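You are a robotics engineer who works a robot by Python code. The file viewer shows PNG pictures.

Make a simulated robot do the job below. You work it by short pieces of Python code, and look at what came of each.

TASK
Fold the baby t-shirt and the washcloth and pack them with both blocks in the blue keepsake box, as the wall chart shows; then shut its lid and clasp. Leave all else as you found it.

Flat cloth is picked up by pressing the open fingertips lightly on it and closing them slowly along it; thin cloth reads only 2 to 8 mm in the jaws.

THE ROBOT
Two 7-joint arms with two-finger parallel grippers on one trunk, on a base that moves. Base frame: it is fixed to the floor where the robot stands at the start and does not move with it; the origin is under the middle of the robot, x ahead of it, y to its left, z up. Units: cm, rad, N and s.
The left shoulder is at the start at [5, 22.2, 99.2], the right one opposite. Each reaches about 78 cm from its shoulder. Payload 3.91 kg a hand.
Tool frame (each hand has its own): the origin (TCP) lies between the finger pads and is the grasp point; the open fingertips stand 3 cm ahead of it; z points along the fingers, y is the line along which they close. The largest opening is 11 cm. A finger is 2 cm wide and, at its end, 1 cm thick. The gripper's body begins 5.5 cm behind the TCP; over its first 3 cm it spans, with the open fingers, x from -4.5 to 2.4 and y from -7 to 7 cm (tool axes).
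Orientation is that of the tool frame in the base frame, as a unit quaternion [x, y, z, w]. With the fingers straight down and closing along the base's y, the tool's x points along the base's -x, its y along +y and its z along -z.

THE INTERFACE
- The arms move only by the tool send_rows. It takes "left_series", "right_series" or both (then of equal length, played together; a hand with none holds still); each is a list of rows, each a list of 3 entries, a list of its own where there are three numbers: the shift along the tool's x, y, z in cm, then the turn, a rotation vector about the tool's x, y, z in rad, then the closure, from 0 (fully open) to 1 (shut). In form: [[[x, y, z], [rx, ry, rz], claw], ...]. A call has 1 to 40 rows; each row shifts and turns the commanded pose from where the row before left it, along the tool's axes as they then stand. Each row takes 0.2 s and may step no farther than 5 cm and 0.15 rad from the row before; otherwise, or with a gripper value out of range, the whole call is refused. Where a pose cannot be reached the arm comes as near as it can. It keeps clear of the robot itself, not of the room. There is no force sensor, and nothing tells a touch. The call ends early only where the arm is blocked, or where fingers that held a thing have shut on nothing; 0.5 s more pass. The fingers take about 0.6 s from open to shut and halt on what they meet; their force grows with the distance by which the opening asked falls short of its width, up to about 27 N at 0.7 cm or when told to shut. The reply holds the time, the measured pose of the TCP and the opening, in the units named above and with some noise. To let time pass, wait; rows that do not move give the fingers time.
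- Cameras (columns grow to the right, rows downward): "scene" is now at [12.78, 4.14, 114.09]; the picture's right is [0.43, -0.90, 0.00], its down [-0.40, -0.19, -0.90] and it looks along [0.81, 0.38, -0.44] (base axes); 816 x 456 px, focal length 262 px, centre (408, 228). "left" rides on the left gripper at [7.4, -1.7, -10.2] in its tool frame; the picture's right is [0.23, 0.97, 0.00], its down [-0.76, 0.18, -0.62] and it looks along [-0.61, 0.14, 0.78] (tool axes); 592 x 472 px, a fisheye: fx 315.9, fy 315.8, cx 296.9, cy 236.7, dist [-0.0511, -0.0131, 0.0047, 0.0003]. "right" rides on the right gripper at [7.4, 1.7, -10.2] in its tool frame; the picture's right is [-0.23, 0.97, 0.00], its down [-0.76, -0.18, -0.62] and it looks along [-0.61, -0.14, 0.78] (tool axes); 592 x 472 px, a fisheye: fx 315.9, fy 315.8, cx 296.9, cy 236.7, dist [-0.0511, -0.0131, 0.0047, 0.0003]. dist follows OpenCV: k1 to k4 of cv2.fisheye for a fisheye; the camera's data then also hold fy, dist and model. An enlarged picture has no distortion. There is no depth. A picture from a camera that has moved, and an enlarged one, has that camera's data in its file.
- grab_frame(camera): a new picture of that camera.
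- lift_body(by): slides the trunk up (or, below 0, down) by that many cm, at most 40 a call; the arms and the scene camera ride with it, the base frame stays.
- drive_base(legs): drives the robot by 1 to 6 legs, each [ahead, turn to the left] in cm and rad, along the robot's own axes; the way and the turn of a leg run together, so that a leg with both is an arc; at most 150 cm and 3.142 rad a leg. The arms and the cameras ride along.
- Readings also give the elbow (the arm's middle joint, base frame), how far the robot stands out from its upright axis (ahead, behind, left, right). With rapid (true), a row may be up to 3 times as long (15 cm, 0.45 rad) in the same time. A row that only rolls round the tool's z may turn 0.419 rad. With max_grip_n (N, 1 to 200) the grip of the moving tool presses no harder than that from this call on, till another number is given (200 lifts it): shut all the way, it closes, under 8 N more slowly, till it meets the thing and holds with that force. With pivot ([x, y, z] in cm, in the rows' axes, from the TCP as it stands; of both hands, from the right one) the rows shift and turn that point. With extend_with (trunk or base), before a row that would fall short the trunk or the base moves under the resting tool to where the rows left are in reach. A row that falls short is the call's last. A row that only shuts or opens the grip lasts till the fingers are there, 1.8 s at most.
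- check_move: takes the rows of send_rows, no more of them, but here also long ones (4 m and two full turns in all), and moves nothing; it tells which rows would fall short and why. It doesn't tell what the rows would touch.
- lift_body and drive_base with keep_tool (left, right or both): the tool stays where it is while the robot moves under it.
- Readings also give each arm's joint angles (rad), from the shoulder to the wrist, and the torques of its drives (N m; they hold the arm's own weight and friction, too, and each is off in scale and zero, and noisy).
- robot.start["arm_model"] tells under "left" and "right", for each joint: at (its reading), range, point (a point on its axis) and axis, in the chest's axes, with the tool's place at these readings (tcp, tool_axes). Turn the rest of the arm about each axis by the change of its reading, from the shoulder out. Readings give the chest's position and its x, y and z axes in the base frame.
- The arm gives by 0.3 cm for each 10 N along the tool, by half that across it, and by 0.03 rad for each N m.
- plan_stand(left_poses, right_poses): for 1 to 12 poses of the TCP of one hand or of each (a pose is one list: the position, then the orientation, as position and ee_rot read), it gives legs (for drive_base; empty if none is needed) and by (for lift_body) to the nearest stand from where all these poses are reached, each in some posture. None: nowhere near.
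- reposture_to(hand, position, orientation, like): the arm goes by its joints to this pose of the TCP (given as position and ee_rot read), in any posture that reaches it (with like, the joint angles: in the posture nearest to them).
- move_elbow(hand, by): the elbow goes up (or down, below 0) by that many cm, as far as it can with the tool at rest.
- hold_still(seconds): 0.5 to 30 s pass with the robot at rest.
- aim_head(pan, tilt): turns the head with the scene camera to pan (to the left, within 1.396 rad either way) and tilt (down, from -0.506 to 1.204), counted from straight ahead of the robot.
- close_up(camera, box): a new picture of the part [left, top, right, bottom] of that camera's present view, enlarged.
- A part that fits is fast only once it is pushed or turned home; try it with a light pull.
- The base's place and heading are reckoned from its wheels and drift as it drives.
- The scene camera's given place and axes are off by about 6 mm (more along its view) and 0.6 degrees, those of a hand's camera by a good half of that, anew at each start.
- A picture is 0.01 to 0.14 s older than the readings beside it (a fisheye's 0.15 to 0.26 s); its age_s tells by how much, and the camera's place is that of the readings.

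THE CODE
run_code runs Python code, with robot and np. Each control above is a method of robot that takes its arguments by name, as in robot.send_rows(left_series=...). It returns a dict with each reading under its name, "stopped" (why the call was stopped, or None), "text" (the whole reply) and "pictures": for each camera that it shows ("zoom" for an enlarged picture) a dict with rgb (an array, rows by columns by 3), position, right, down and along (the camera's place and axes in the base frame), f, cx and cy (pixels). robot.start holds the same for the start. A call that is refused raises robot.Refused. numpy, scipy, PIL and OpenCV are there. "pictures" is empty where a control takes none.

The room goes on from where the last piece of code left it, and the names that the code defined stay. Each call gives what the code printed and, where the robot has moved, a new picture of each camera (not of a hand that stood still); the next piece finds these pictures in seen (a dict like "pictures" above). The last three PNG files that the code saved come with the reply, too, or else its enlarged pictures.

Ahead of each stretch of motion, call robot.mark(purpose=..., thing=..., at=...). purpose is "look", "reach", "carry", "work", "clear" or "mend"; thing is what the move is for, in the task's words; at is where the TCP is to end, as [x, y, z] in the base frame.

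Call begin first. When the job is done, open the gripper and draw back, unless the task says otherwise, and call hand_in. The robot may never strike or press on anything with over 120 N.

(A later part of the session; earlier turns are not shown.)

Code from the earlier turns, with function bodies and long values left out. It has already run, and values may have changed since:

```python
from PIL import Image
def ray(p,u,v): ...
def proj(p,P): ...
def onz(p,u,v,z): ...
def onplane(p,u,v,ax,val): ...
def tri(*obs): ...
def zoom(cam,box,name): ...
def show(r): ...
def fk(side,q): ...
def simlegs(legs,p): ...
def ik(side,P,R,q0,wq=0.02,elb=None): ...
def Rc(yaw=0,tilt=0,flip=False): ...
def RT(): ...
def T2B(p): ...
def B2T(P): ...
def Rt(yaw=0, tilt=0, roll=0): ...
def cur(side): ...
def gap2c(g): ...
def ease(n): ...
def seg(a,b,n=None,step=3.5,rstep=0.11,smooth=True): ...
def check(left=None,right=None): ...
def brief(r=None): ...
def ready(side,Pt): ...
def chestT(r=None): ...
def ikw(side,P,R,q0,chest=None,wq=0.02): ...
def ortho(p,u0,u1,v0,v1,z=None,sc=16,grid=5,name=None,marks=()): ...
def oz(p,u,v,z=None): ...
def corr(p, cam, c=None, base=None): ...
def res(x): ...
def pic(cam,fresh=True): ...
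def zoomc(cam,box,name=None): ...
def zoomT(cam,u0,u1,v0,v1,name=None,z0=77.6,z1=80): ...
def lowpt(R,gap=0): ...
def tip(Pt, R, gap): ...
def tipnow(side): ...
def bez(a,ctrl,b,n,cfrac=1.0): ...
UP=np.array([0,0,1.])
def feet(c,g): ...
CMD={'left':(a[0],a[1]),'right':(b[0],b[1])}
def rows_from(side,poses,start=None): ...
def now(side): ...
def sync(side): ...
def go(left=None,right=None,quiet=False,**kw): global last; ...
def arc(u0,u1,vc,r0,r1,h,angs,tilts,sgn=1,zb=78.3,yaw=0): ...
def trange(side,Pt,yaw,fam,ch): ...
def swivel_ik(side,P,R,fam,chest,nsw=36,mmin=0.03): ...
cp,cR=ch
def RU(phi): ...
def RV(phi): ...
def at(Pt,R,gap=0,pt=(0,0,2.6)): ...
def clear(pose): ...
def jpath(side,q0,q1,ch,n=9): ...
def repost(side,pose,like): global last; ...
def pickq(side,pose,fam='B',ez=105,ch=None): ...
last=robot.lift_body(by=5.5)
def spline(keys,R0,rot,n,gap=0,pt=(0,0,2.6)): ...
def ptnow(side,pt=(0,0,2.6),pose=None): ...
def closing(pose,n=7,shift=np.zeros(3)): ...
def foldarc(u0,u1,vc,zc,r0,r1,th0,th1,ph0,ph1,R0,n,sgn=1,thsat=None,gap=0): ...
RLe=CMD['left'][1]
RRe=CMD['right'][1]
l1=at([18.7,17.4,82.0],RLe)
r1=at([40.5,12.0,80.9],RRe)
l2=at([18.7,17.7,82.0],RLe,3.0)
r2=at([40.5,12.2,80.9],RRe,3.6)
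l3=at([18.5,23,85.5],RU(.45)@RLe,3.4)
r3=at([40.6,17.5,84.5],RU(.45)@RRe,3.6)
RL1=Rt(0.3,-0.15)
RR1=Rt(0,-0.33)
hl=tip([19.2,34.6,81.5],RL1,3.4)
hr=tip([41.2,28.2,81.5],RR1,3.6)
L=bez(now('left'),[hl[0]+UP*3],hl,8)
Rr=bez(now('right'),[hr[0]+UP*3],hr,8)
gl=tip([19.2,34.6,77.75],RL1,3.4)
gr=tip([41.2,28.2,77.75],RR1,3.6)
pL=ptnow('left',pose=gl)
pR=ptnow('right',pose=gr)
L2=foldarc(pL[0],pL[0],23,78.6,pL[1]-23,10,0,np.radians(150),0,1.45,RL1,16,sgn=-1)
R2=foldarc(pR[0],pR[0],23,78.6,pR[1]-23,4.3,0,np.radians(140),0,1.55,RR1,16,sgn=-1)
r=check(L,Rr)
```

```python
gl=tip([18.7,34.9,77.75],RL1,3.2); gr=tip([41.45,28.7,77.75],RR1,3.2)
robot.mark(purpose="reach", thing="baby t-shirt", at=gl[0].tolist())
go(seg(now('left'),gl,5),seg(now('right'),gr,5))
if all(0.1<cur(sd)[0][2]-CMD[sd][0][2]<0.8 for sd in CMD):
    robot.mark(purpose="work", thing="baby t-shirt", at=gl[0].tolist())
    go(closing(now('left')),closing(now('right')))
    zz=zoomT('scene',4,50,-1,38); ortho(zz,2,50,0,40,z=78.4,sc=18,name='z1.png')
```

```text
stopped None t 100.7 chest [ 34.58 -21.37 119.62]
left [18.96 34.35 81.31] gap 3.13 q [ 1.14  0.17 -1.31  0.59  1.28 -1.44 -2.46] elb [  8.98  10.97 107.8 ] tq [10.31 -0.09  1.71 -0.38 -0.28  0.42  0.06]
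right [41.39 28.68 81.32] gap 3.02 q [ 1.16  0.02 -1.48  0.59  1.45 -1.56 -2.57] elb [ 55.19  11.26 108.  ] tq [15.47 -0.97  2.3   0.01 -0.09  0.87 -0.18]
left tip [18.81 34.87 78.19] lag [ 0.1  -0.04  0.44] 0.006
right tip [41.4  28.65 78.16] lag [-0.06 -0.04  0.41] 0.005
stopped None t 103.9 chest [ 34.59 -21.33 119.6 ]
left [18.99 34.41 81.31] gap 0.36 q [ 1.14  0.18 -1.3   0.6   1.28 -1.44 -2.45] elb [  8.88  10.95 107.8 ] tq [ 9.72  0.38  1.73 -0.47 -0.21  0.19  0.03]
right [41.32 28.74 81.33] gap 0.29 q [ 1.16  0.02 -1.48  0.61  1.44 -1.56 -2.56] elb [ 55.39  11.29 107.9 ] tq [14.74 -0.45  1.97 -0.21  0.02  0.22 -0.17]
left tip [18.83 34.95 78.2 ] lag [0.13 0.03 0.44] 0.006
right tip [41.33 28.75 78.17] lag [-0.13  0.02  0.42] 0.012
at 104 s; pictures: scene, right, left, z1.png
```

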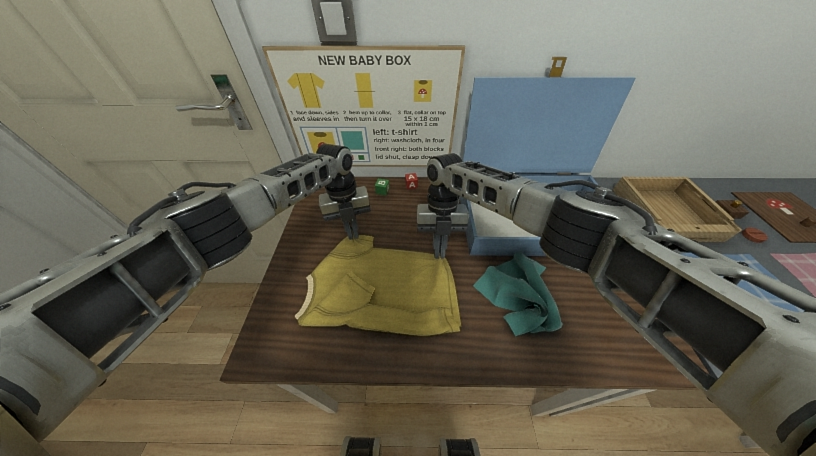

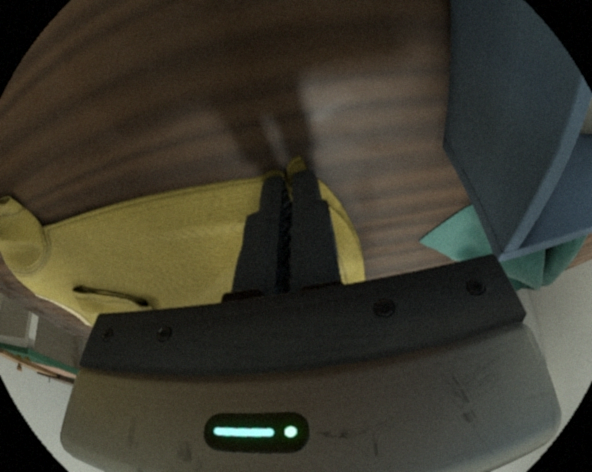

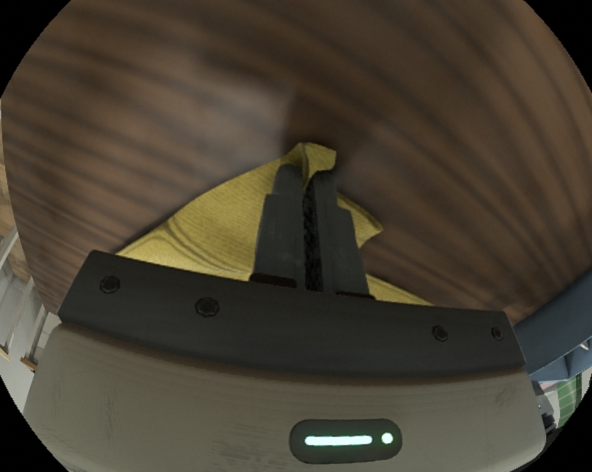

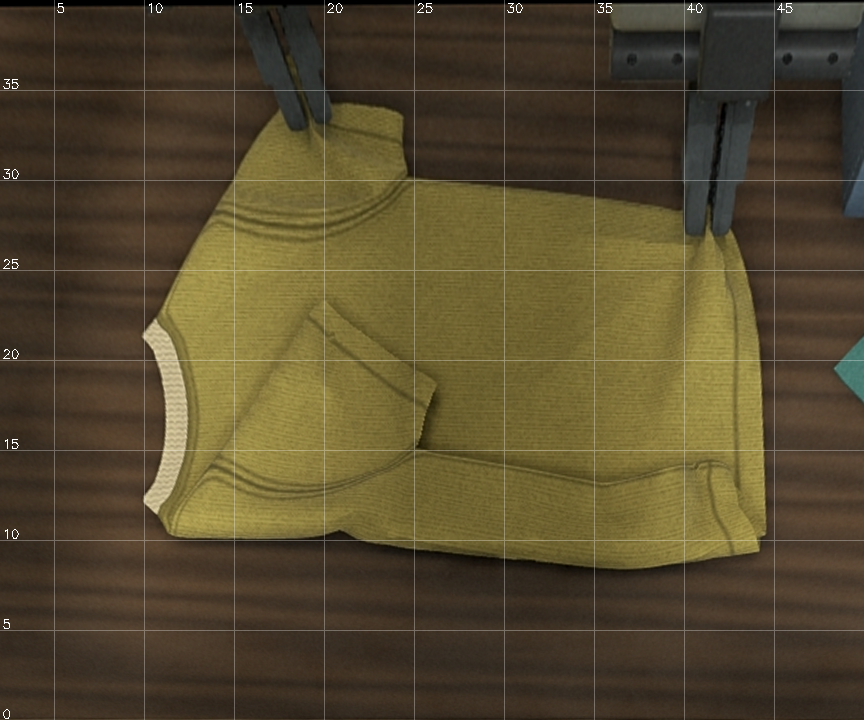

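```python
pL=ptnow('left'); pR=ptnow('right'); print(pL,pR)
zc=78.6
L=foldarc(pL[0],19.6,24.7,zc,pL[1]-24.7,9.0,0.02,np.radians(130),0,1.42,RL1,18,sgn=-1)
Rr=foldarc(pR[0],41.2,23.6,zc,pR[1]-23.6,4.1,0.05,np.radians(128),0,1.52,RR1,18,sgn=-1)
print(clear(L[-1]),clear(Rr[-1]))
r=check(L,Rr)
if 'short' not in r['text']:
    robot.mark(purpose="work", thing="baby t-shirt", at=L[-1][0].tolist())
    go(L,Rr)
def both(u0,u1,v0,v1,z,cams=('scene','left','right'),name='z1.png',sc=20,grid=2):
    ims=[]
    for c in cams:
        p=zoomT('scene',u0,u1,v0,v1) if c=='scene' else pic(c)
        ortho(p,u0,u1,v0,v1,z=z,sc=sc,grid=grid,name='/tmp/t.png'); ims.append(np.array(Image.open('/tmp/t.png')))
    Image.fromarray(np.vstack(ims)).save(name)
both(6,50,6,30,78.6)
```

```text
[18.97 34.01 78.29] [41.45 27.88 78.45]
(np.float64(84.2), np.float64(83.2)) (np.float64(80.8), np.float64(80.7))
every row is in reach
stopped None t 108.0 chest [ 34.58 -21.2  119.5 ]
left [19.51 16.3  86.32] gap 0.32 q [ 0.56  0.83 -1.67  2.13 -0.8  -1.38 -1.04] elb [ -8.38  -4.98 101.2 ] tq [ 5.19  2.72  3.19  2.78 -0.89 -0.02  0.02]
right [41.17 18.7  82.75] gap 0.29 q [ 0.92  0.41 -2.03  1.89 -0.42 -1.62 -1.14] elb [ 67.     5.67 101.9 ] tq [11.1  -0.55  5.38  1.78 -0.72 -0.42 -0.12]
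left tip [19.92 18.87 84.53] lag [ 0.03 -0.13  0.07] 0.006
right tip [41.16 21.11 80.7 ] lag [-0.03  0.04 -0.05] 0.005
at 108 s; pictures: scene, right, left, t.png, z1.png
```

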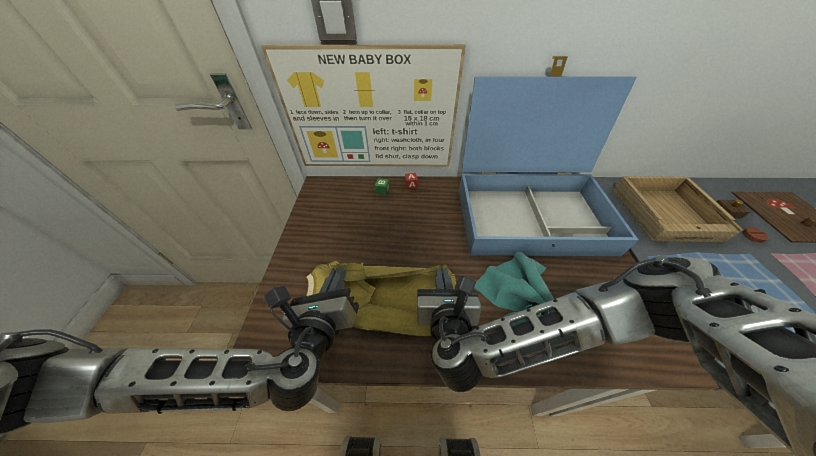

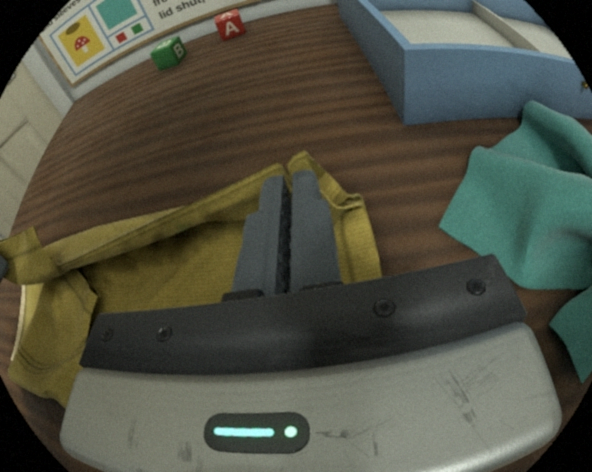

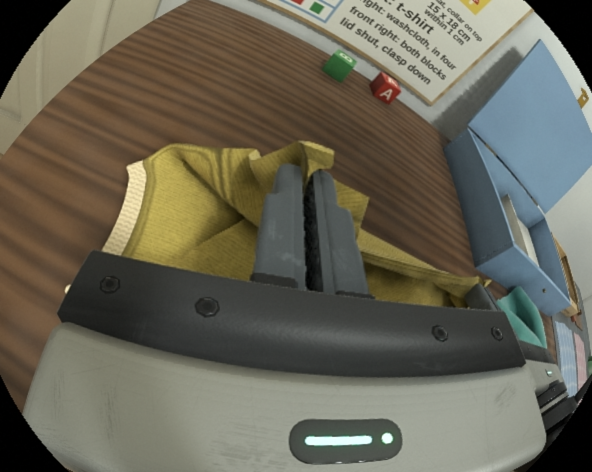

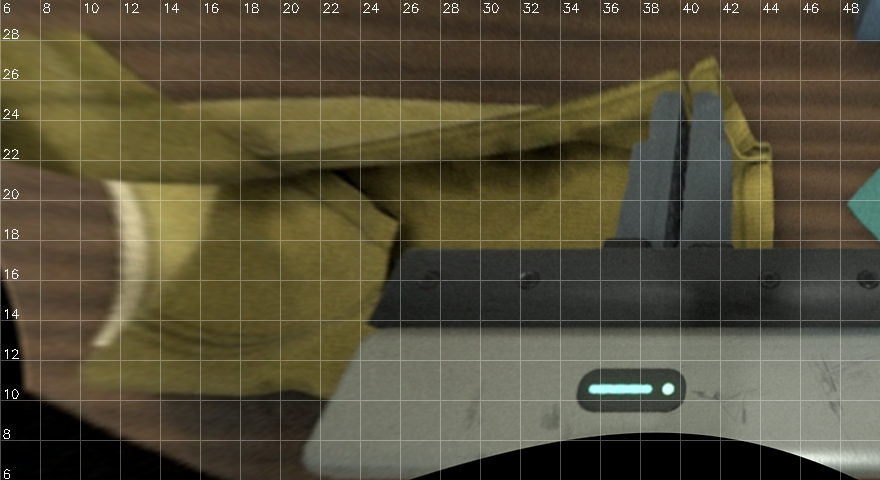

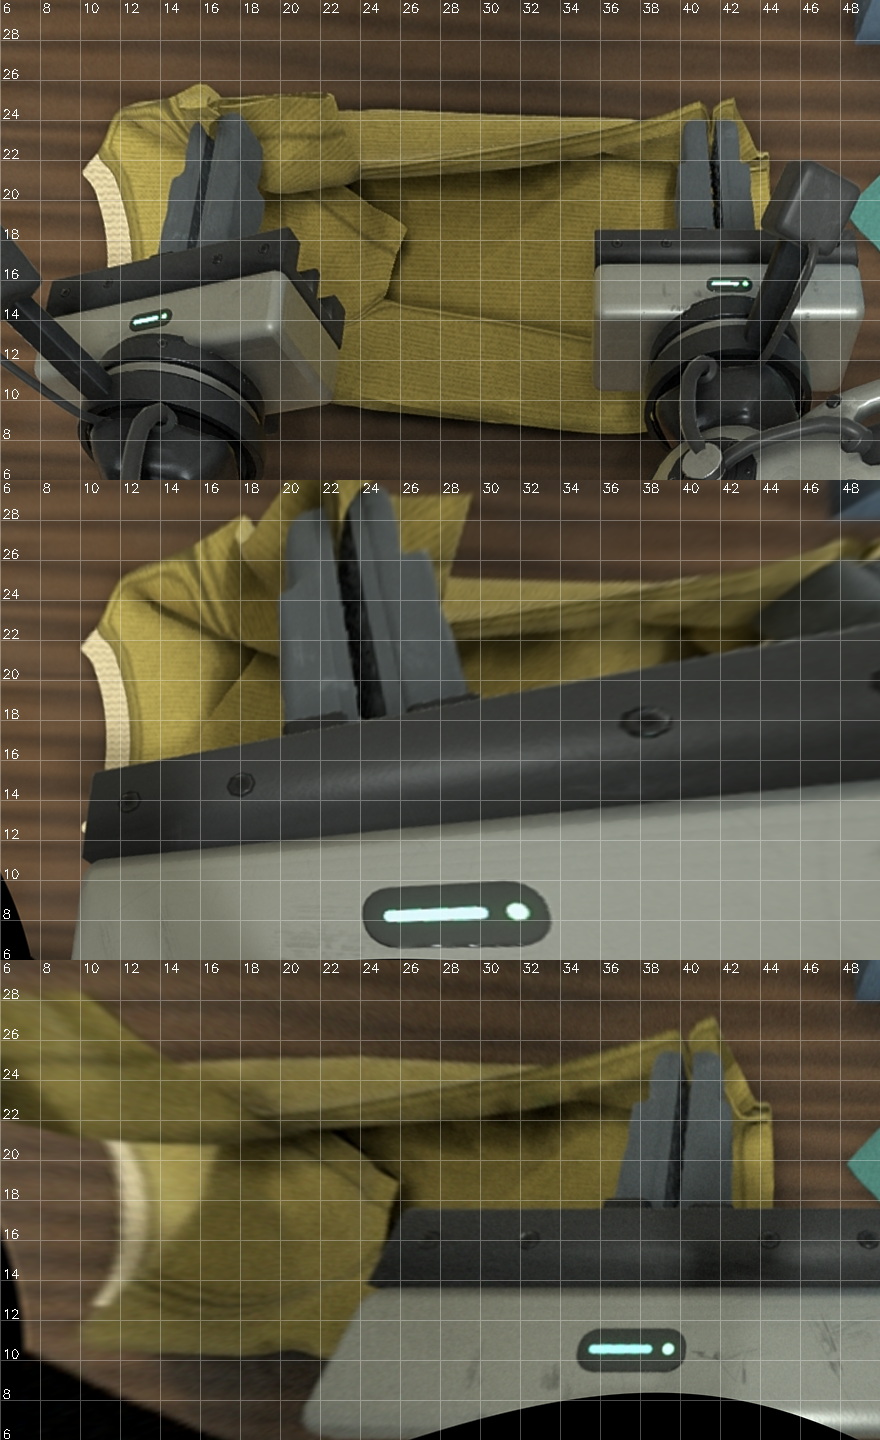

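```python
def both(u0,u1,v0,v1,z,cams=('scene','left','right'),name='z1.png',sc=20,grid=2):
    ims=[]
    for c in cams:
        p=zoomT('scene',u0,u1,v0,v1) if c=='scene' else pic(c)
        ortho(p,u0,u1,v0,v1,z=z,sc=sc,grid=grid,name='/tmp/t.bmp'); ims.append(np.array(Image.open('/tmp/t.bmp')))
    Image.fromarray(np.vstack(ims)).save(name)
RLe=RU(1.5)@RL1; RRe=RU(1.68)@RR1
l1=at([19.9,16.6,83.0],RLe); r1=at([41.0,20.6,82.3],RRe)
print(clear(l1),clear(r1))
L=bez(now('left'),[at([19.8,17.2,84.8],RLe)[0]],l1,5); Rr=seg(now('right'),r1,5)
r=check(L,Rr)
if 'short' not in r['text']:
    robot.mark(purpose="work", thing="baby t-shirt", at=L[-1][0].tolist())
    go(L,Rr)
    zoomT('scene',6,50,6,30,'z1.png')
    both(6,50,6,30,78.6,cams=('scene',),name='z2.png')
```

```text
(np.float64(81.7), np.float64(79.9)) (np.float64(81.2), np.float64(79.7))
every row is in reach
stopped None t 109.6 chest [ 34.57 -21.2  119.5 ]
left [19.76 13.99 83.61] gap 0.32 q [ 0.48  0.79 -1.72  2.02 -0.99 -1.42 -0.94] elb [-7.36 -6.23 99.5 ] tq [ 3.83  1.82  2.7   3.14 -0.96 -0.22  0.03]
right [40.93 18.05 82.9 ] gap 0.29 q [ 0.88  0.37 -2.08  1.81 -0.59 -1.71 -1.09] elb [ 65.89   5.07 100.6 ] tq [10.72 -0.68  4.39  1.89 -0.85 -0.71 -0.13]
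left tip [20.16 16.69 82.02] lag [-0.03 -0.07  0.06] 0.01
right tip [40.93 20.76 81.27] lag [-0.07 -0.01  0.03] 0.005
at 110 s; pictures: scene, right, left, z1.png, z2.png
```

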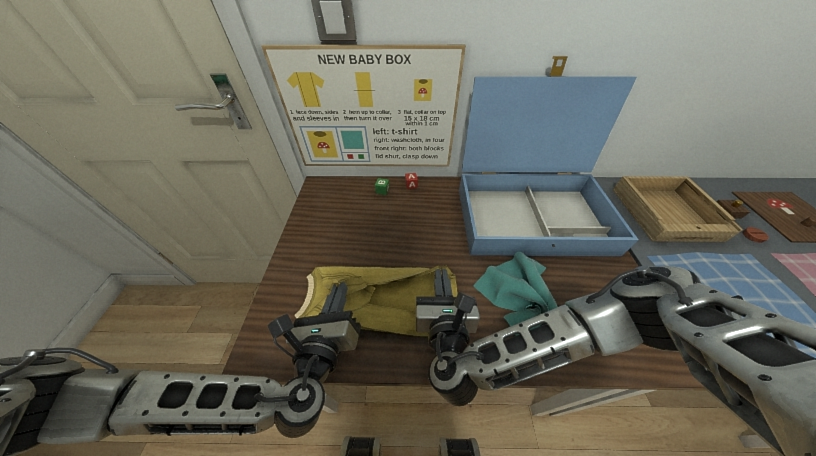

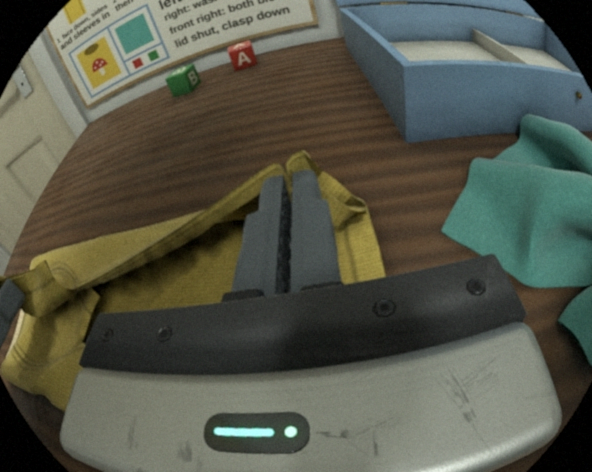

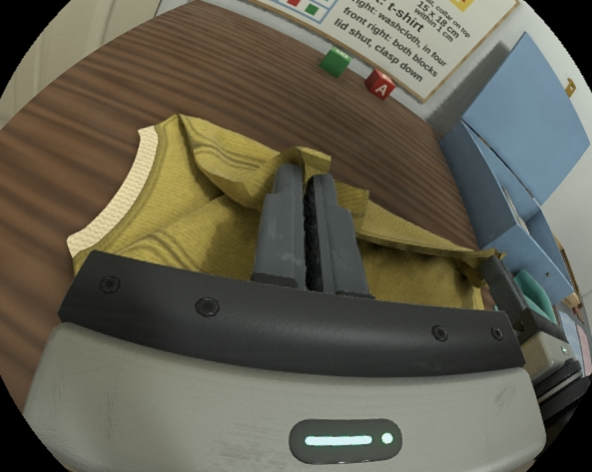

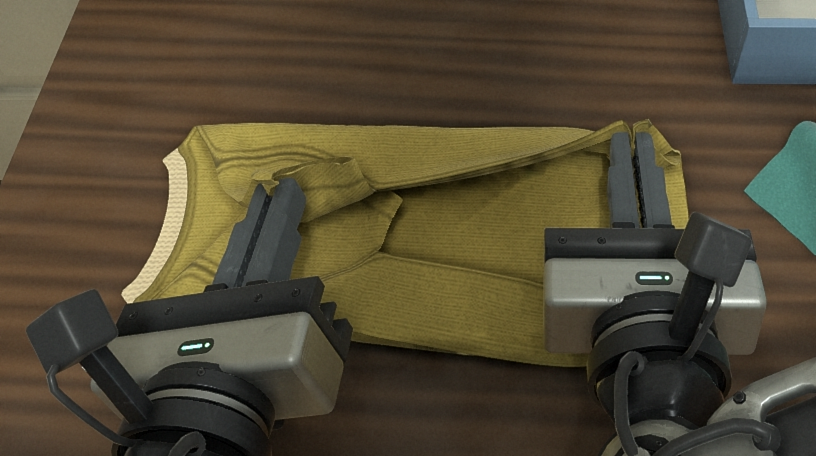

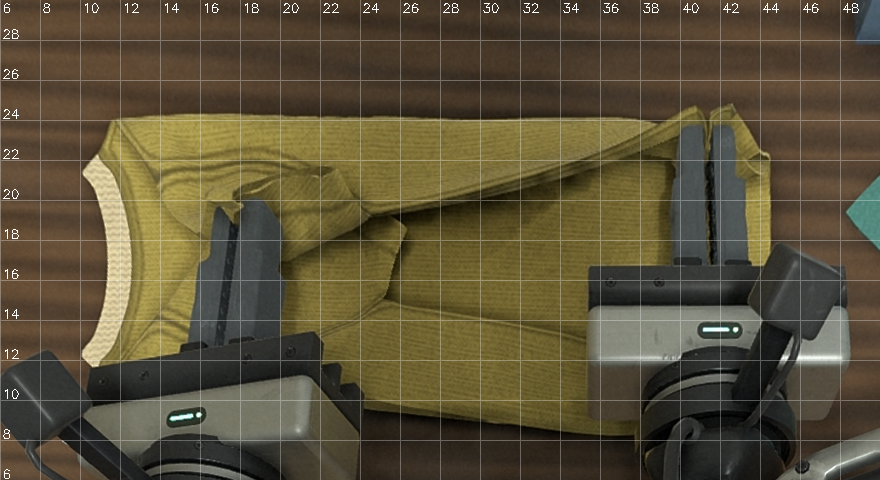

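```python
RLf=RU(1.6)@RL1
l1=at([19.9,16.5,84.5],RLf); r1=at([41.0,20.2,82.3],RRe)
l2=at([19.9,15.0,84.3],RLf,3.4); r2=at([41.0,18.8,82.3],RRe,3.6)
l3=at([18.0,12.5,88],RU(1.0)@RL1,3.4); r3=at([41.5,15,87],RU(1.25)@RR1,3.6)
L=seg(now('left'),l1,3)+seg(l1,l2,3,smooth=False)+seg(l2,l3,6)
Rr=seg(now('right'),r1,3)+seg(r1,r2,3,smooth=False)+seg(r2,r3,6)
r=check(L,Rr)
if 'short' not in r['text']:
    robot.mark(purpose="clear", thing="baby t-shirt", at=L[-1][0].tolist())
    go(L,Rr)
    zoomT('scene',6,50,6,30,'z1.png')
    both(6,50,6,30,78.6,name='z2.png')
```

```text
every row is in reach
stopped None t 112.6 chest [ 34.57 -21.19 119.55]
left [17.95 10.58 89.64] gap 3.35 q [ 0.62  0.99 -1.57  2.51 -0.23 -1.47 -1.26] elb [-11.48  -5.82 105.  ] tq [ 3.71  3.65  2.99  3.29 -0.86  0.07  0.06]
right [41.48 12.93 88.52] gap 3.56 q [ 0.88  0.51 -1.82  2.27 -0.17 -1.77 -1.39] elb [ 69.57   4.28 102.  ] tq [ 9.77 -0.18  4.69  2.35 -0.79 -0.16 -0.12]
left tip [18.38 12.2  86.96] lag [ 0.07  0.04 -0.06] 0.003
right tip [41.48 14.73 85.91] lag [-0.02  0.   -0.06] 0.008
at 113 s; pictures: scene, right, left, z1.png, z2.png
```

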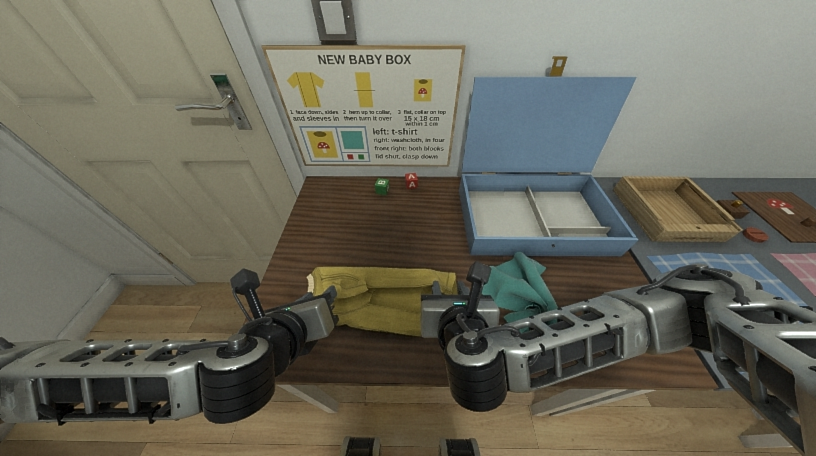

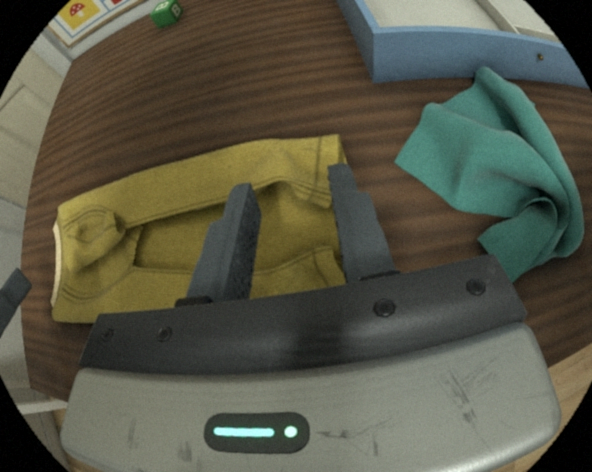

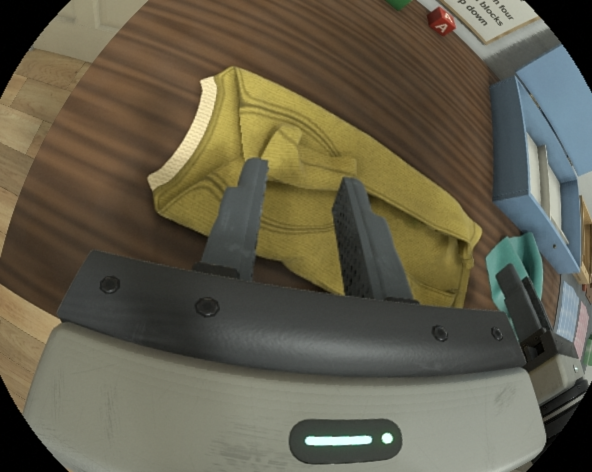

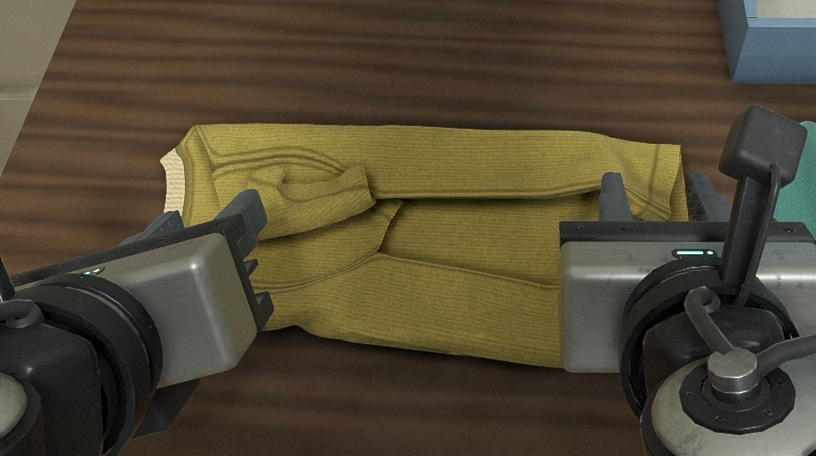

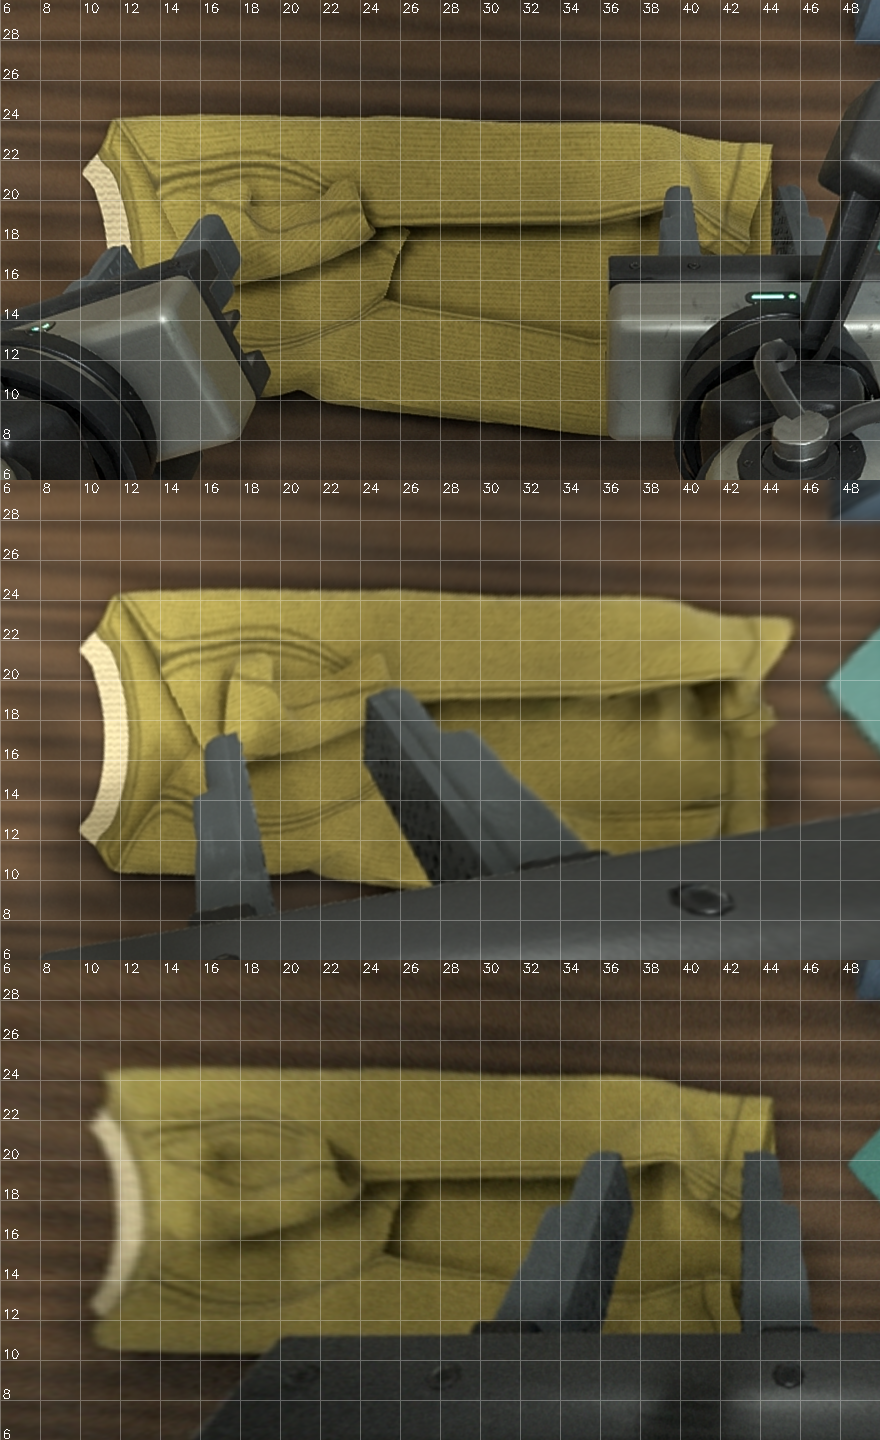

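```python
A=zoomT('scene',13,27,13,25,'z1.png',z1=83); Bq=zoomc('left',[230,90,390,220],'z2.png'); Cq=zoomc('right',[50,180,160,290],'z3.png')
```

```text
at 113 s; pictures: z1.png, z2.png, z3.png
```

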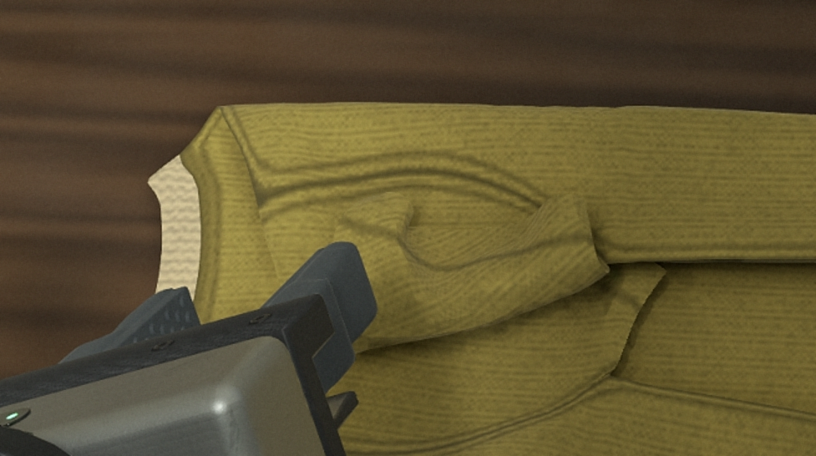

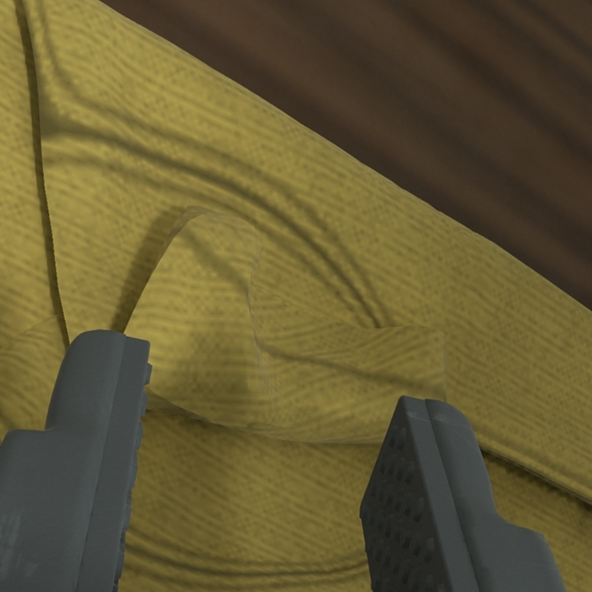

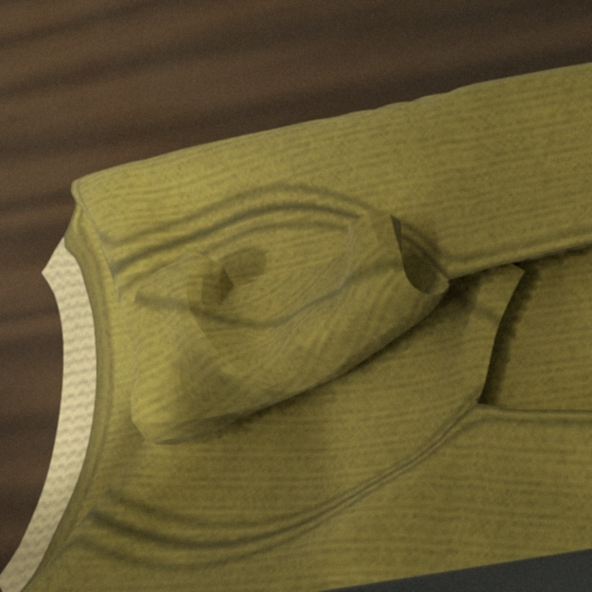

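```python
for n,ob in dict(corner=[(A,584,196),(Bq,443,326),(Cq,391,214)],tiphem=[(A,337,220),(Bq,181,230),(Cq,135,297)],ridge=[(A,402,238),(Bq,252,300),(Cq,190,305)],tip=[(A,415,199),(Bq,259,228),(Cq,222,266)],
                 shoulder=[(A,220,106),(Cq,74,183)],nearcorner=[(A,665,268),(Cq,524,268)],armpit=[(A,612,375),(Cq,480,402)],seam=[(A,258,200),(Bq,42,128),(Cq,108,260)],farpit=[(A,609,270),(Cq,448,286)]).items():
    X,e=tri(*ob); print(n,B2T(X),e)
```

```text
corner [24.06 20.12 80.34] [0.2, 0.21, 0.02]
tiphem [17.2  18.88 80.89] [0.18, 0.09, 0.12]
ridge [19.17 18.23 81.03] [0.14, 0.05, 0.17]
tip [19.02 19.86 80.35] [0.12, 0.31, 0.2]
shoulder [11.83 23.97 78.82] [0.06, 0.06]
nearcorner [26.44 18.64 78.47] [0.09, 0.09]
armpit [25.21 15.23 78.47] [0.1, 0.1]
seam [13.94 20.72 79.05] [0.28, 0.16, 0.42]
farpit [24.9  18.18 79.27] [0.13, 0.13]
at 113 s; pictures: none, as the robot has not moved
```

```python
Rs=Rt(0.1,0.0)
s0=tip([20.5,22.4,82.5],Rs,2.8); s1=tip([20.5,22.2,79.5],Rs,2.8); s2=tip([21.0,17,79.65],Rs,2.8); s3=tip([21.6,11.5,79.75],Rs,2.8); s4=tip([19,9.5,85],Rt(0,0.1),2.8)
L=bez(now('left'),[s0[0]+UP*3],s0,10)+seg(s0,s1,3)+seg(s1,s2,5,smooth=False)+seg(s2,s3,5,smooth=False)+bez(s3,[s3[0]+UP*2.5],s4,4)
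r=check(L)
if 'short' not in r['text']:
    robot.mark(purpose="mend", thing="baby t-shirt sleeve", at=s3[0].tolist())
    go(L)
    zoomT('scene',6,50,6,30,'z1.png')
    both(6,50,6,30,78.8,cams=('scene','right'),name='z2.png')
```

```text
every row is in reach
stopped None t 118.5 chest [ 34.57 -21.19 119.5 ]
left [18.99 10.16 88.09] gap 2.77 q [ 0.96  0.86 -1.42  2.27  0.98 -1.55 -1.76] elb [ -9.01   1.1  107.8 ] tq [ 7.6   1.4   4.69  1.01 -0.1  -0.02 -0.02]
right [41.49 12.92 88.52] gap 3.56 q [ 0.88  0.51 -1.82  2.27 -0.17 -1.77 -1.39] elb [ 69.57   4.28 102.  ] tq [10.42  0.08  4.67  2.71 -0.68 -0.22 -0.18]
left tip [18.99  9.45 85.01] lag [-0.01 -0.03  0.01] 0.005
right tip [41.48 14.72 85.91] lag [-0.01 -0.01 -0.06] 0.008
at 119 s; pictures: scene, left, z1.png, z2.png
```

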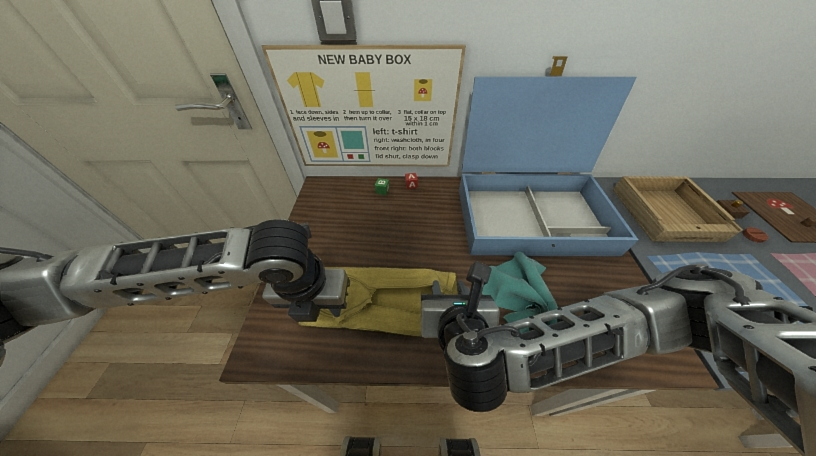

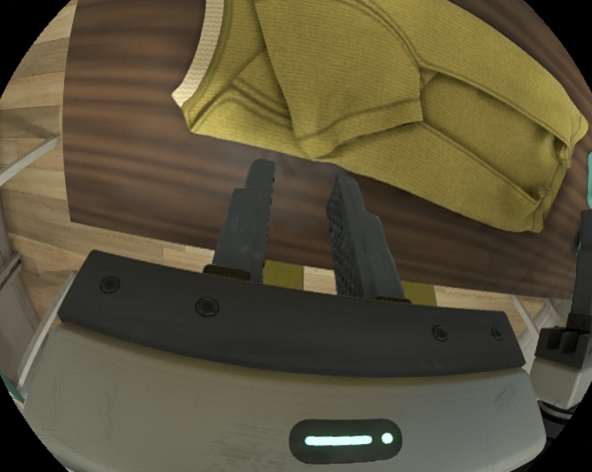

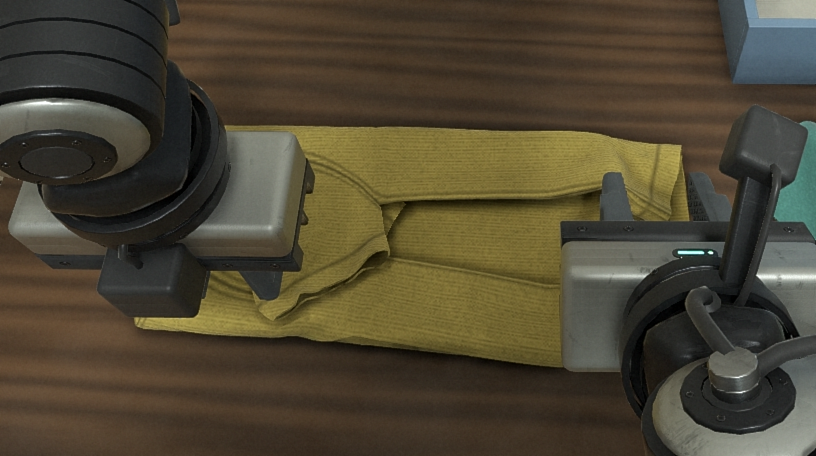

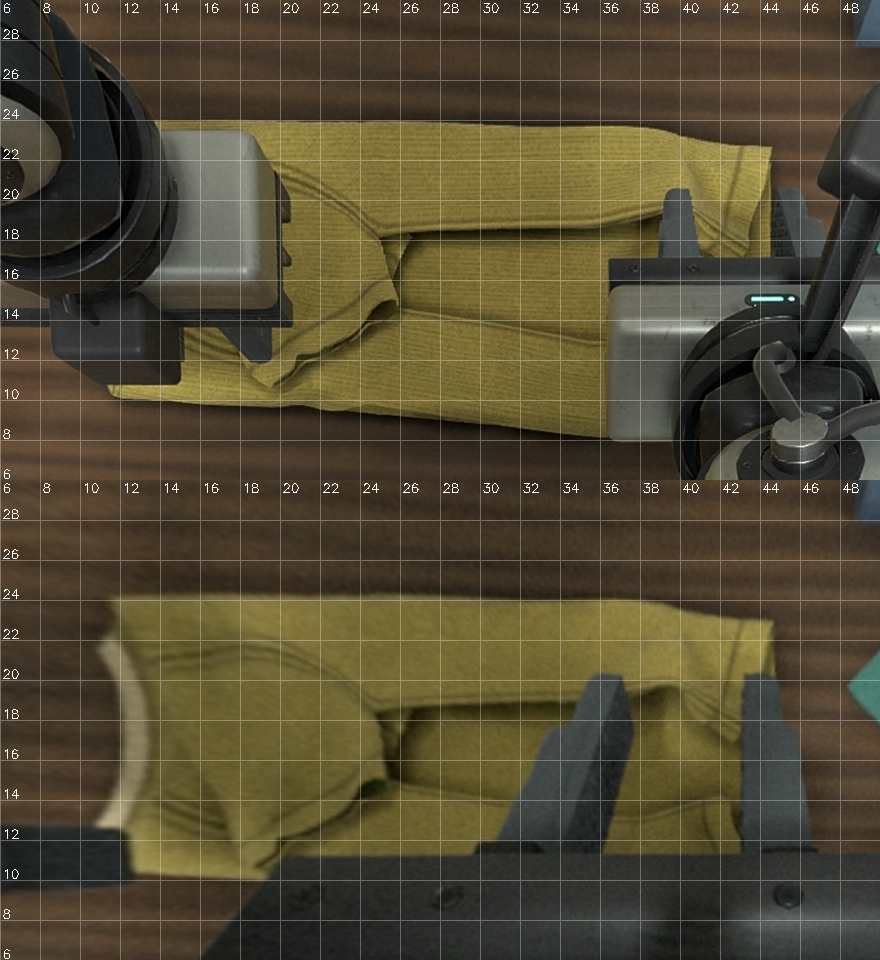

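```python
r1=at([60,12,93],Rt(0.5,0.35),3.6)
Rr=bez(now('right'),[now('right')[0]+UP*5],r1,9)
r=check(None,Rr)
if 'short' not in r['text']:
    robot.mark(purpose="clear", thing="baby t-shirt", at=r1[0].tolist())
    go(None,Rr)
    A=zoomT('scene',32,48,6,26,'z1.png'); Bq=zoomc('left',[440,70,592,250],'z2.png')
    both(26,50,6,28,78.8,cams=('scene','right'),name='z3.png',sc=30)
```

```text
right hand would fall short: row 6, 7, 8 (row 6: joint 4 at its end (1 is at the shoulder); short by 2.3 cm and 0.07 rad; another posture of the arm reaches the last pose; with extend_with the robot looks for a place from which the rows are in reach)
at 119 s; pictures: scene
```

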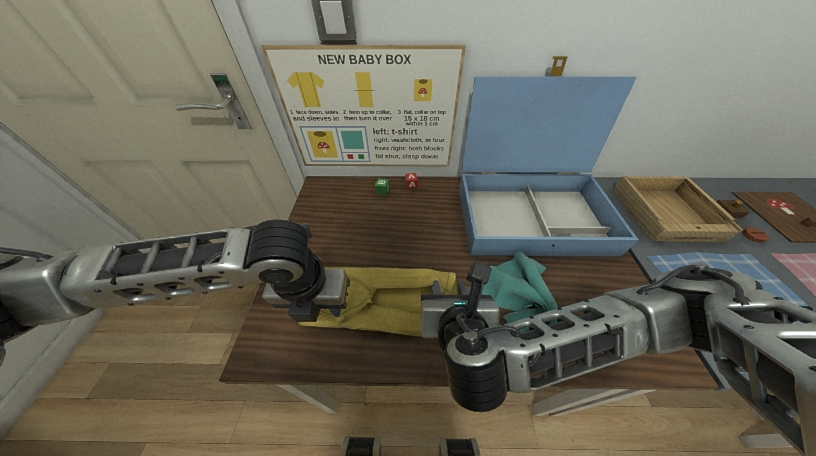

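```python
def scan(side,Pt,Rf,ch,fam,ts):
    ok=[(t,swivel_ik(side,*at(Pt,Rf(t))[:2],fam,ch,24)) for t in ts]; ok=[(t,o) for t,o in ok if o]
    if not ok: return None
    f=lambda o: max(o,key=lambda x:x[0])[1].round(1).tolist()
    return (round(float(ok[0][0]),1),f(ok[0][1]),round(float(ok[-1][0]),1),f(ok[-1][1]),len(ok))
ts=np.arange(-1.4,1.41,.1)
for zc in (119.5,111):
    ch=(T2B([34.6,-21.2,zc]),cR); print('---',zc)
    for fam in 'AB':
        for sd,P,Rf,nm in [('left',[42,15.5,78.8],lambda t:Rt(-np.pi/2,-t),'L start'),('left',[16,15.5,84],lambda t:Rt(-np.pi/2,-t),'L end'),
                        ('right',[42,15.5,78.8],lambda t:Rt(np.pi/2,t),'R start'),('right',[16,15.5,84],lambda t:Rt(np.pi/2,t),'R end'),
                        ('right',[27,16,79],lambda t:Rt(np.pi/2,t),'R crease'),('right',[58,34,82],lambda t:Rt(0,t,np.pi),'R box front'),('right',[58,48,97],lambda t:Rt(0,t,np.pi),'R box back')]:
            print(fam,nm,scan(sd,P,Rf,ch,fam,ts))
zb=zoomT('scene',46,90,26,56,'z1.png',z1=85)
```

```text
--- 119.5
A L start (-1.4, [0.5, 0.4, -1.3, 1.3, -0.6, 0.7, -2.0], 0.4, [1.0, -0.3, -1.6, 1.0, -2.2, 1.8, -0.2], 19)
A L end (-1.4, [0.5, 1.0, -1.2, 1.3, -0.4, 1.2, -2.1], 1.2, [1.4, -0.1, -2.4, 1.3, -1.6, 1.9, -0.0], 27)
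A R start (-1.0, [1.2, -0.3, -2.3, 0.9, -1.7, 1.9, -0.2], 1.4, [0.3, 0.7, -0.9, 1.3, -0.7, 1.1, -2.0], 25)
A R end (0.1, [1.1, -0.3, -1.6, 1.1, -2.0, 1.4, -0.2], 1.4, [0.8, 0.2, -1.5, 1.3, -0.4, 0.4, -2.0], 14)
A R crease (-0.4, [1.0, -0.3, -1.6, 0.9, -2.2, 1.8, -0.3], 1.4, [0.5, 0.4, -1.3, 1.3, -0.6, 0.7, -2.0], 19)
A R box front (-0.2, [1.3, 0.3, -1.6, 0.6, -1.6, 1.5, -2.8], 0.7, [1.3, 0.8, -2.0, 1.7, -2.7, 0.8, -1.6], 10)
A R box back (0.3, [1.5, 0.3, -1.6, 0.5, -1.6, 1.2, -2.9], 1.0, [1.6, 0.7, -1.9, 1.4, -2.6, 0.7, -1.7], 8)
B L start (-1.4, [0.3, 0.3, -0.8, 1.3, 1.9, -0.9, 1.4], 0.4, [1.0, -0.3, -1.6, 1.0, 1.0, -1.8, 2.9], 19)
B L end (-1.4, [0.1, 0.8, -0.4, 1.3, 2.3, -1.4, 1.3], 0.9, [0.1, -0.4, -0.3, 1.6, -1.3, -2.0, 1.6], 21)
B R start (-0.5, [0.9, 0.1, -1.5, 1.5, 0.8, -2.0, 2.9], 1.4, [0.2, 0.6, -0.6, 1.3, 2.1, -1.2, 1.2], 20)
B R end (0.1, [1.0, -0.3, -1.4, 1.1, 0.9, -1.5, 2.9], 1.4, [0.6, 0.2, -1.3, 1.3, 2.3, -0.5, 1.4], 14)
B R crease (-0.4, [1.0, -0.3, -1.6, 0.9, 1.0, -1.8, 2.9], 1.4, [0.3, 0.3, -0.8, 1.3, 1.9, -0.9, 1.4], 19)
B R box front (-0.2, [1.4, 0.3, -1.9, 0.6, 1.8, -1.4, 0.3], 1.4, [0.5, 0.8, -1.2, 1.6, -1.0, -0.8, 2.0], 17)
B R box back (0.3, [1.6, 0.3, -1.9, 0.5, 1.8, -1.2, 0.2], 1.4, [0.9, 0.7, -1.2, 1.4, -0.4, -0.7, 1.6], 12)
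--- 111
A L start (-1.4, [0.6, 0.6, -1.3, 1.6, -0.8, 0.6, -1.7], 0.5, [1.3, -0.4, -1.7, 1.0, -1.9, 1.9, -0.1], 20)
A L end (-1.4, [0.5, 1.2, -1.0, 1.6, -0.4, 1.1, -1.9], 1.3, [1.7, -0.2, -2.5, 1.5, -1.3, 1.9, -0.0], 28)
A R start (-1.0, [1.5, -0.3, -2.2, 1.2, -1.5, 1.9, -0.1], 1.4, [0.5, 0.9, -1.1, 1.6, -0.5, 0.8, -1.9], 25)
A R end (0.0, [1.5, -0.4, -1.6, 1.1, -1.7, 1.5, -0.1], 1.4, [0.9, 0.3, -1.5, 1.6, -0.7, 0.3, -1.5], 15)
A R crease (-0.5, [1.3, -0.4, -1.7, 1.0, -1.9, 1.9, -0.2], 1.4, [0.8, 0.6, -1.6, 1.6, -0.3, 0.5, -2.0], 20)
A R box front (-0.3, [1.4, 0.3, -1.6, 0.6, -1.5, 1.7, -2.9], 0.8, [1.5, 0.9, -2.0, 1.9, -2.7, 0.9, -1.6], 12)
A R box back (0.3, [1.7, 0.2, -1.6, 0.4, -1.6, 1.4, -3.0], 1.2, [1.4, 0.8, -1.6, 1.6, -2.8, 0.8, -1.8], 10)
B L start (-1.4, [0.2, 0.2, -0.5, 1.6, 1.6, -1.1, 1.7], 0.3, [1.1, -0.2, -1.4, 1.3, 1.0, -2.0, 3.0], 17)
B L end (-1.4, [0.1, 0.9, -0.3, 1.6, 2.3, -1.3, 1.5], 0.4, [2.1, 0.2, -2.5, 2.0, 1.8, -1.1, 3.0], 19)
B R start (-0.1, [1.0, 0.4, -1.2, 1.9, 1.0, -1.9, 2.9], 1.4, [0.1, 0.7, -0.5, 1.6, 2.1, -1.1, 1.5], 16)
B R end (0.1, [1.0, -0.4, -1.1, 1.2, 0.9, -1.8, 2.9], 1.4, [0.7, 0.3, -1.3, 1.6, 1.9, -0.4, 1.9], 14)
B R crease (-0.3, [1.1, -0.2, -1.4, 1.3, 1.0, -2.0, 2.9], 1.4, [0.2, 0.2, -0.5, 1.6, 1.6, -1.1, 1.8], 17)
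B R box front (-0.3, [1.6, 0.3, -2.1, 0.6, 2.1, -1.6, 0.2], 1.4, [0.8, 0.9, -1.6, 1.9, -0.7, -1.0, 2.0], 18)
B R box back (0.3, [1.8, 0.2, -2.1, 0.4, 2.1, -1.3, 0.2], 1.4, [1.3, 0.8, -1.6, 1.6, -0.1, -0.8, 1.6], 12)
at 119 s; pictures: z1.png
```

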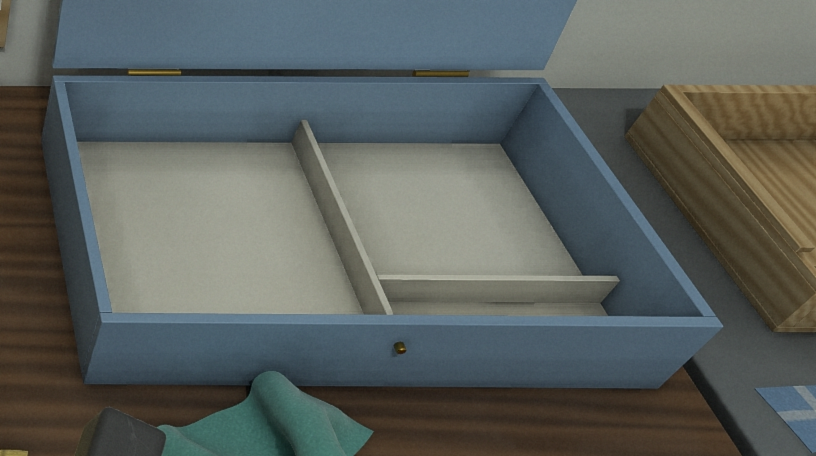

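```python
for n,(u,v,z) in dict(FLo=(100,322,84.2),FLi=(111,313,84.2),BLi=(64,82,84.2),BRi=(537,83,84.2),FRi=(701,316,84.2),FRo=(722,325,84.2),BLo=(54,76,84.2),FLb=(85,383,77.9),FRb=(658,387,77.9)).items(): print(n,oz(zb,u,v,z))
bv=oz(zb,64,82,84.2)[1]
def onT(p,u,v,ax,val):
    o,d=ray(p,u,v); o=B2T(o); d=RT().T@d; return o+d*(val-o[ax])/d[ax]
print('floor back',onT(zb,292,143,1,bv),onT(zb,500,144,1,bv),'div top',onT(zb,305,121,1,bv))
ch=chestT()
wr=at([66,14,94],Rt(np.pi/2,0.75),3.6); q=pickq('right',wr,'B',ez=104); print(q)
jpath('right',last['right_joint angles'],q[1],ch)
RH0=Rt(-np.pi/2,-0.38)
hh=at([42,15.7,86],Rt(-np.pi/2,-0.25),3); q2=pickq('left',hh,'A',ez=108); print(q2)
jpath('left',last['left_joint angles'],q2[1],ch)
```

```text
FLo [48.92 28.41 84.2 ]
FLi [49.7  29.12 84.2 ]
BLi [49.8 51.9 84.2]
BRi [85.63 51.88 84.2 ]
FRi [85.51 29.11 84.2 ]
FRo [86.38 28.41 84.2 ]
BLo [49.13 52.64 84.2 ]
FLb [49.08 28.34 77.9 ]
FRb [86.27 28.27 77.9 ]
floor back [69.12 51.9  78.14] [85.81 51.9  78.09] div top [69.39 51.9  80.43]
(np.float64(0.45178587865537057), array([-0.04,  1.13,  0.08,  1.79,  1.88, -1.56,  1.78]), array([ 83.72, -14.56, 106.78]))
0.0 tcp [41.48 12.94 88.56] min [34.49  2.23 85.95] max [ 48.54  15.96 104.38] wrist [ 41.56  -2.23 100.  ]
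0.1 tcp [45.11 13.74 85.59] min [36.71  2.69 81.93] max [ 52.75  17.66 102.47] wrist [ 42.72   1.98 100.33]
0.2 tcp [48.88 13.53 83.27] min [42.29  2.82 79.35] max [58.09 18.21 99.24] wrist [ 45.56   6.14 100.45]
0.4 tcp [52.49 12.76 81.95] min [46.34  3.9  78.37] max [61.96 19.18 96.35] wrist [ 49.91   9.79 100.54]
0.5 tcp [55.81 11.94 81.88] min [48.8   2.07 78.81] max [65.28 18.71 95.28] wrist [ 55.49  12.6  100.86]
0.6 tcp [58.88 11.55 83.17] min [52.57  2.47 79.59] max [67.61 17.68 97.84] wrist [ 61.85  14.38 101.72]
0.8 tcp [61.86 11.82 85.9 ] min [56.89  2.67 82.13] max [ 72.25  18.92 101.93] wrist [ 68.5   15.11 103.4 ]
0.9 tcp [64.84 12.72 90.14] min [60.14  5.38 86.59] max [ 75.09  21.11 106.89] wrist [ 74.95  14.9  106.08]
1.0 tcp [67.77 14.   95.9 ] min [64.99  7.   93.02] max [ 77.88  21.   112.23] wrist [ 80.72  14.   109.8 ]
(np.float64(0.19217507568334846), array([ 1.16, -0.16, -1.52,  1.3 , -2.03,  1.81, -0.12]), array([ 18.97,  10.41, 107.87]))
0.0 tcp [19.02 10.2  88.11] min [11.99  4.76 85.02] max [ 26.01  19.39 102.01] wrist [ 18.97   8.38 107.02]
0.1 tcp [28.44 19.86 90.99] min [18.09 11.05 86.96] max [ 33.41  24.75 107.49] wrist [ 21.83  10.64 106.24]
0.2 tcp [37.57 24.39 97.71] min [23.32 14.32 93.85] max [ 41.92  27.86 112.04] wrist [ 25.01  12.58 105.68]
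0.4 tcp [ 45.49  22.4  103.85] min [29.89 12.09 97.76] max [ 49.53  27.87 114.87] wrist [ 28.44  14.15 105.35]
0.5 tcp [ 51.06  16.02 105.47] min [37.67  8.5  99.49] max [ 54.16  24.57 115.92] wrist [ 32.07  15.33 105.25]
0.6 tcp [ 53.29   9.66 101.48] min [41.74  4.56 97.48] max [ 57.05  21.04 114.65] wrist [ 35.84  16.09 105.36]
0.8 tcp [51.93  7.31 94.37] min [41.68  3.18 90.74] max [ 55.47  18.38 110.71] wrist [ 39.68  16.41 105.69]
0.9 tcp [47.79 10.13 88.75] min [40.86  5.05 84.87] max [ 56.33  20.22 104.57] wrist [ 43.54  16.28 106.22]
1.0 tcp [42.64 15.7  88.51] min [39.64  8.7  85.36] max [55.54 22.7  99.87] wrist [ 47.34  15.7  106.92]
at 119 s; pictures: none, as the robot has not moved
```

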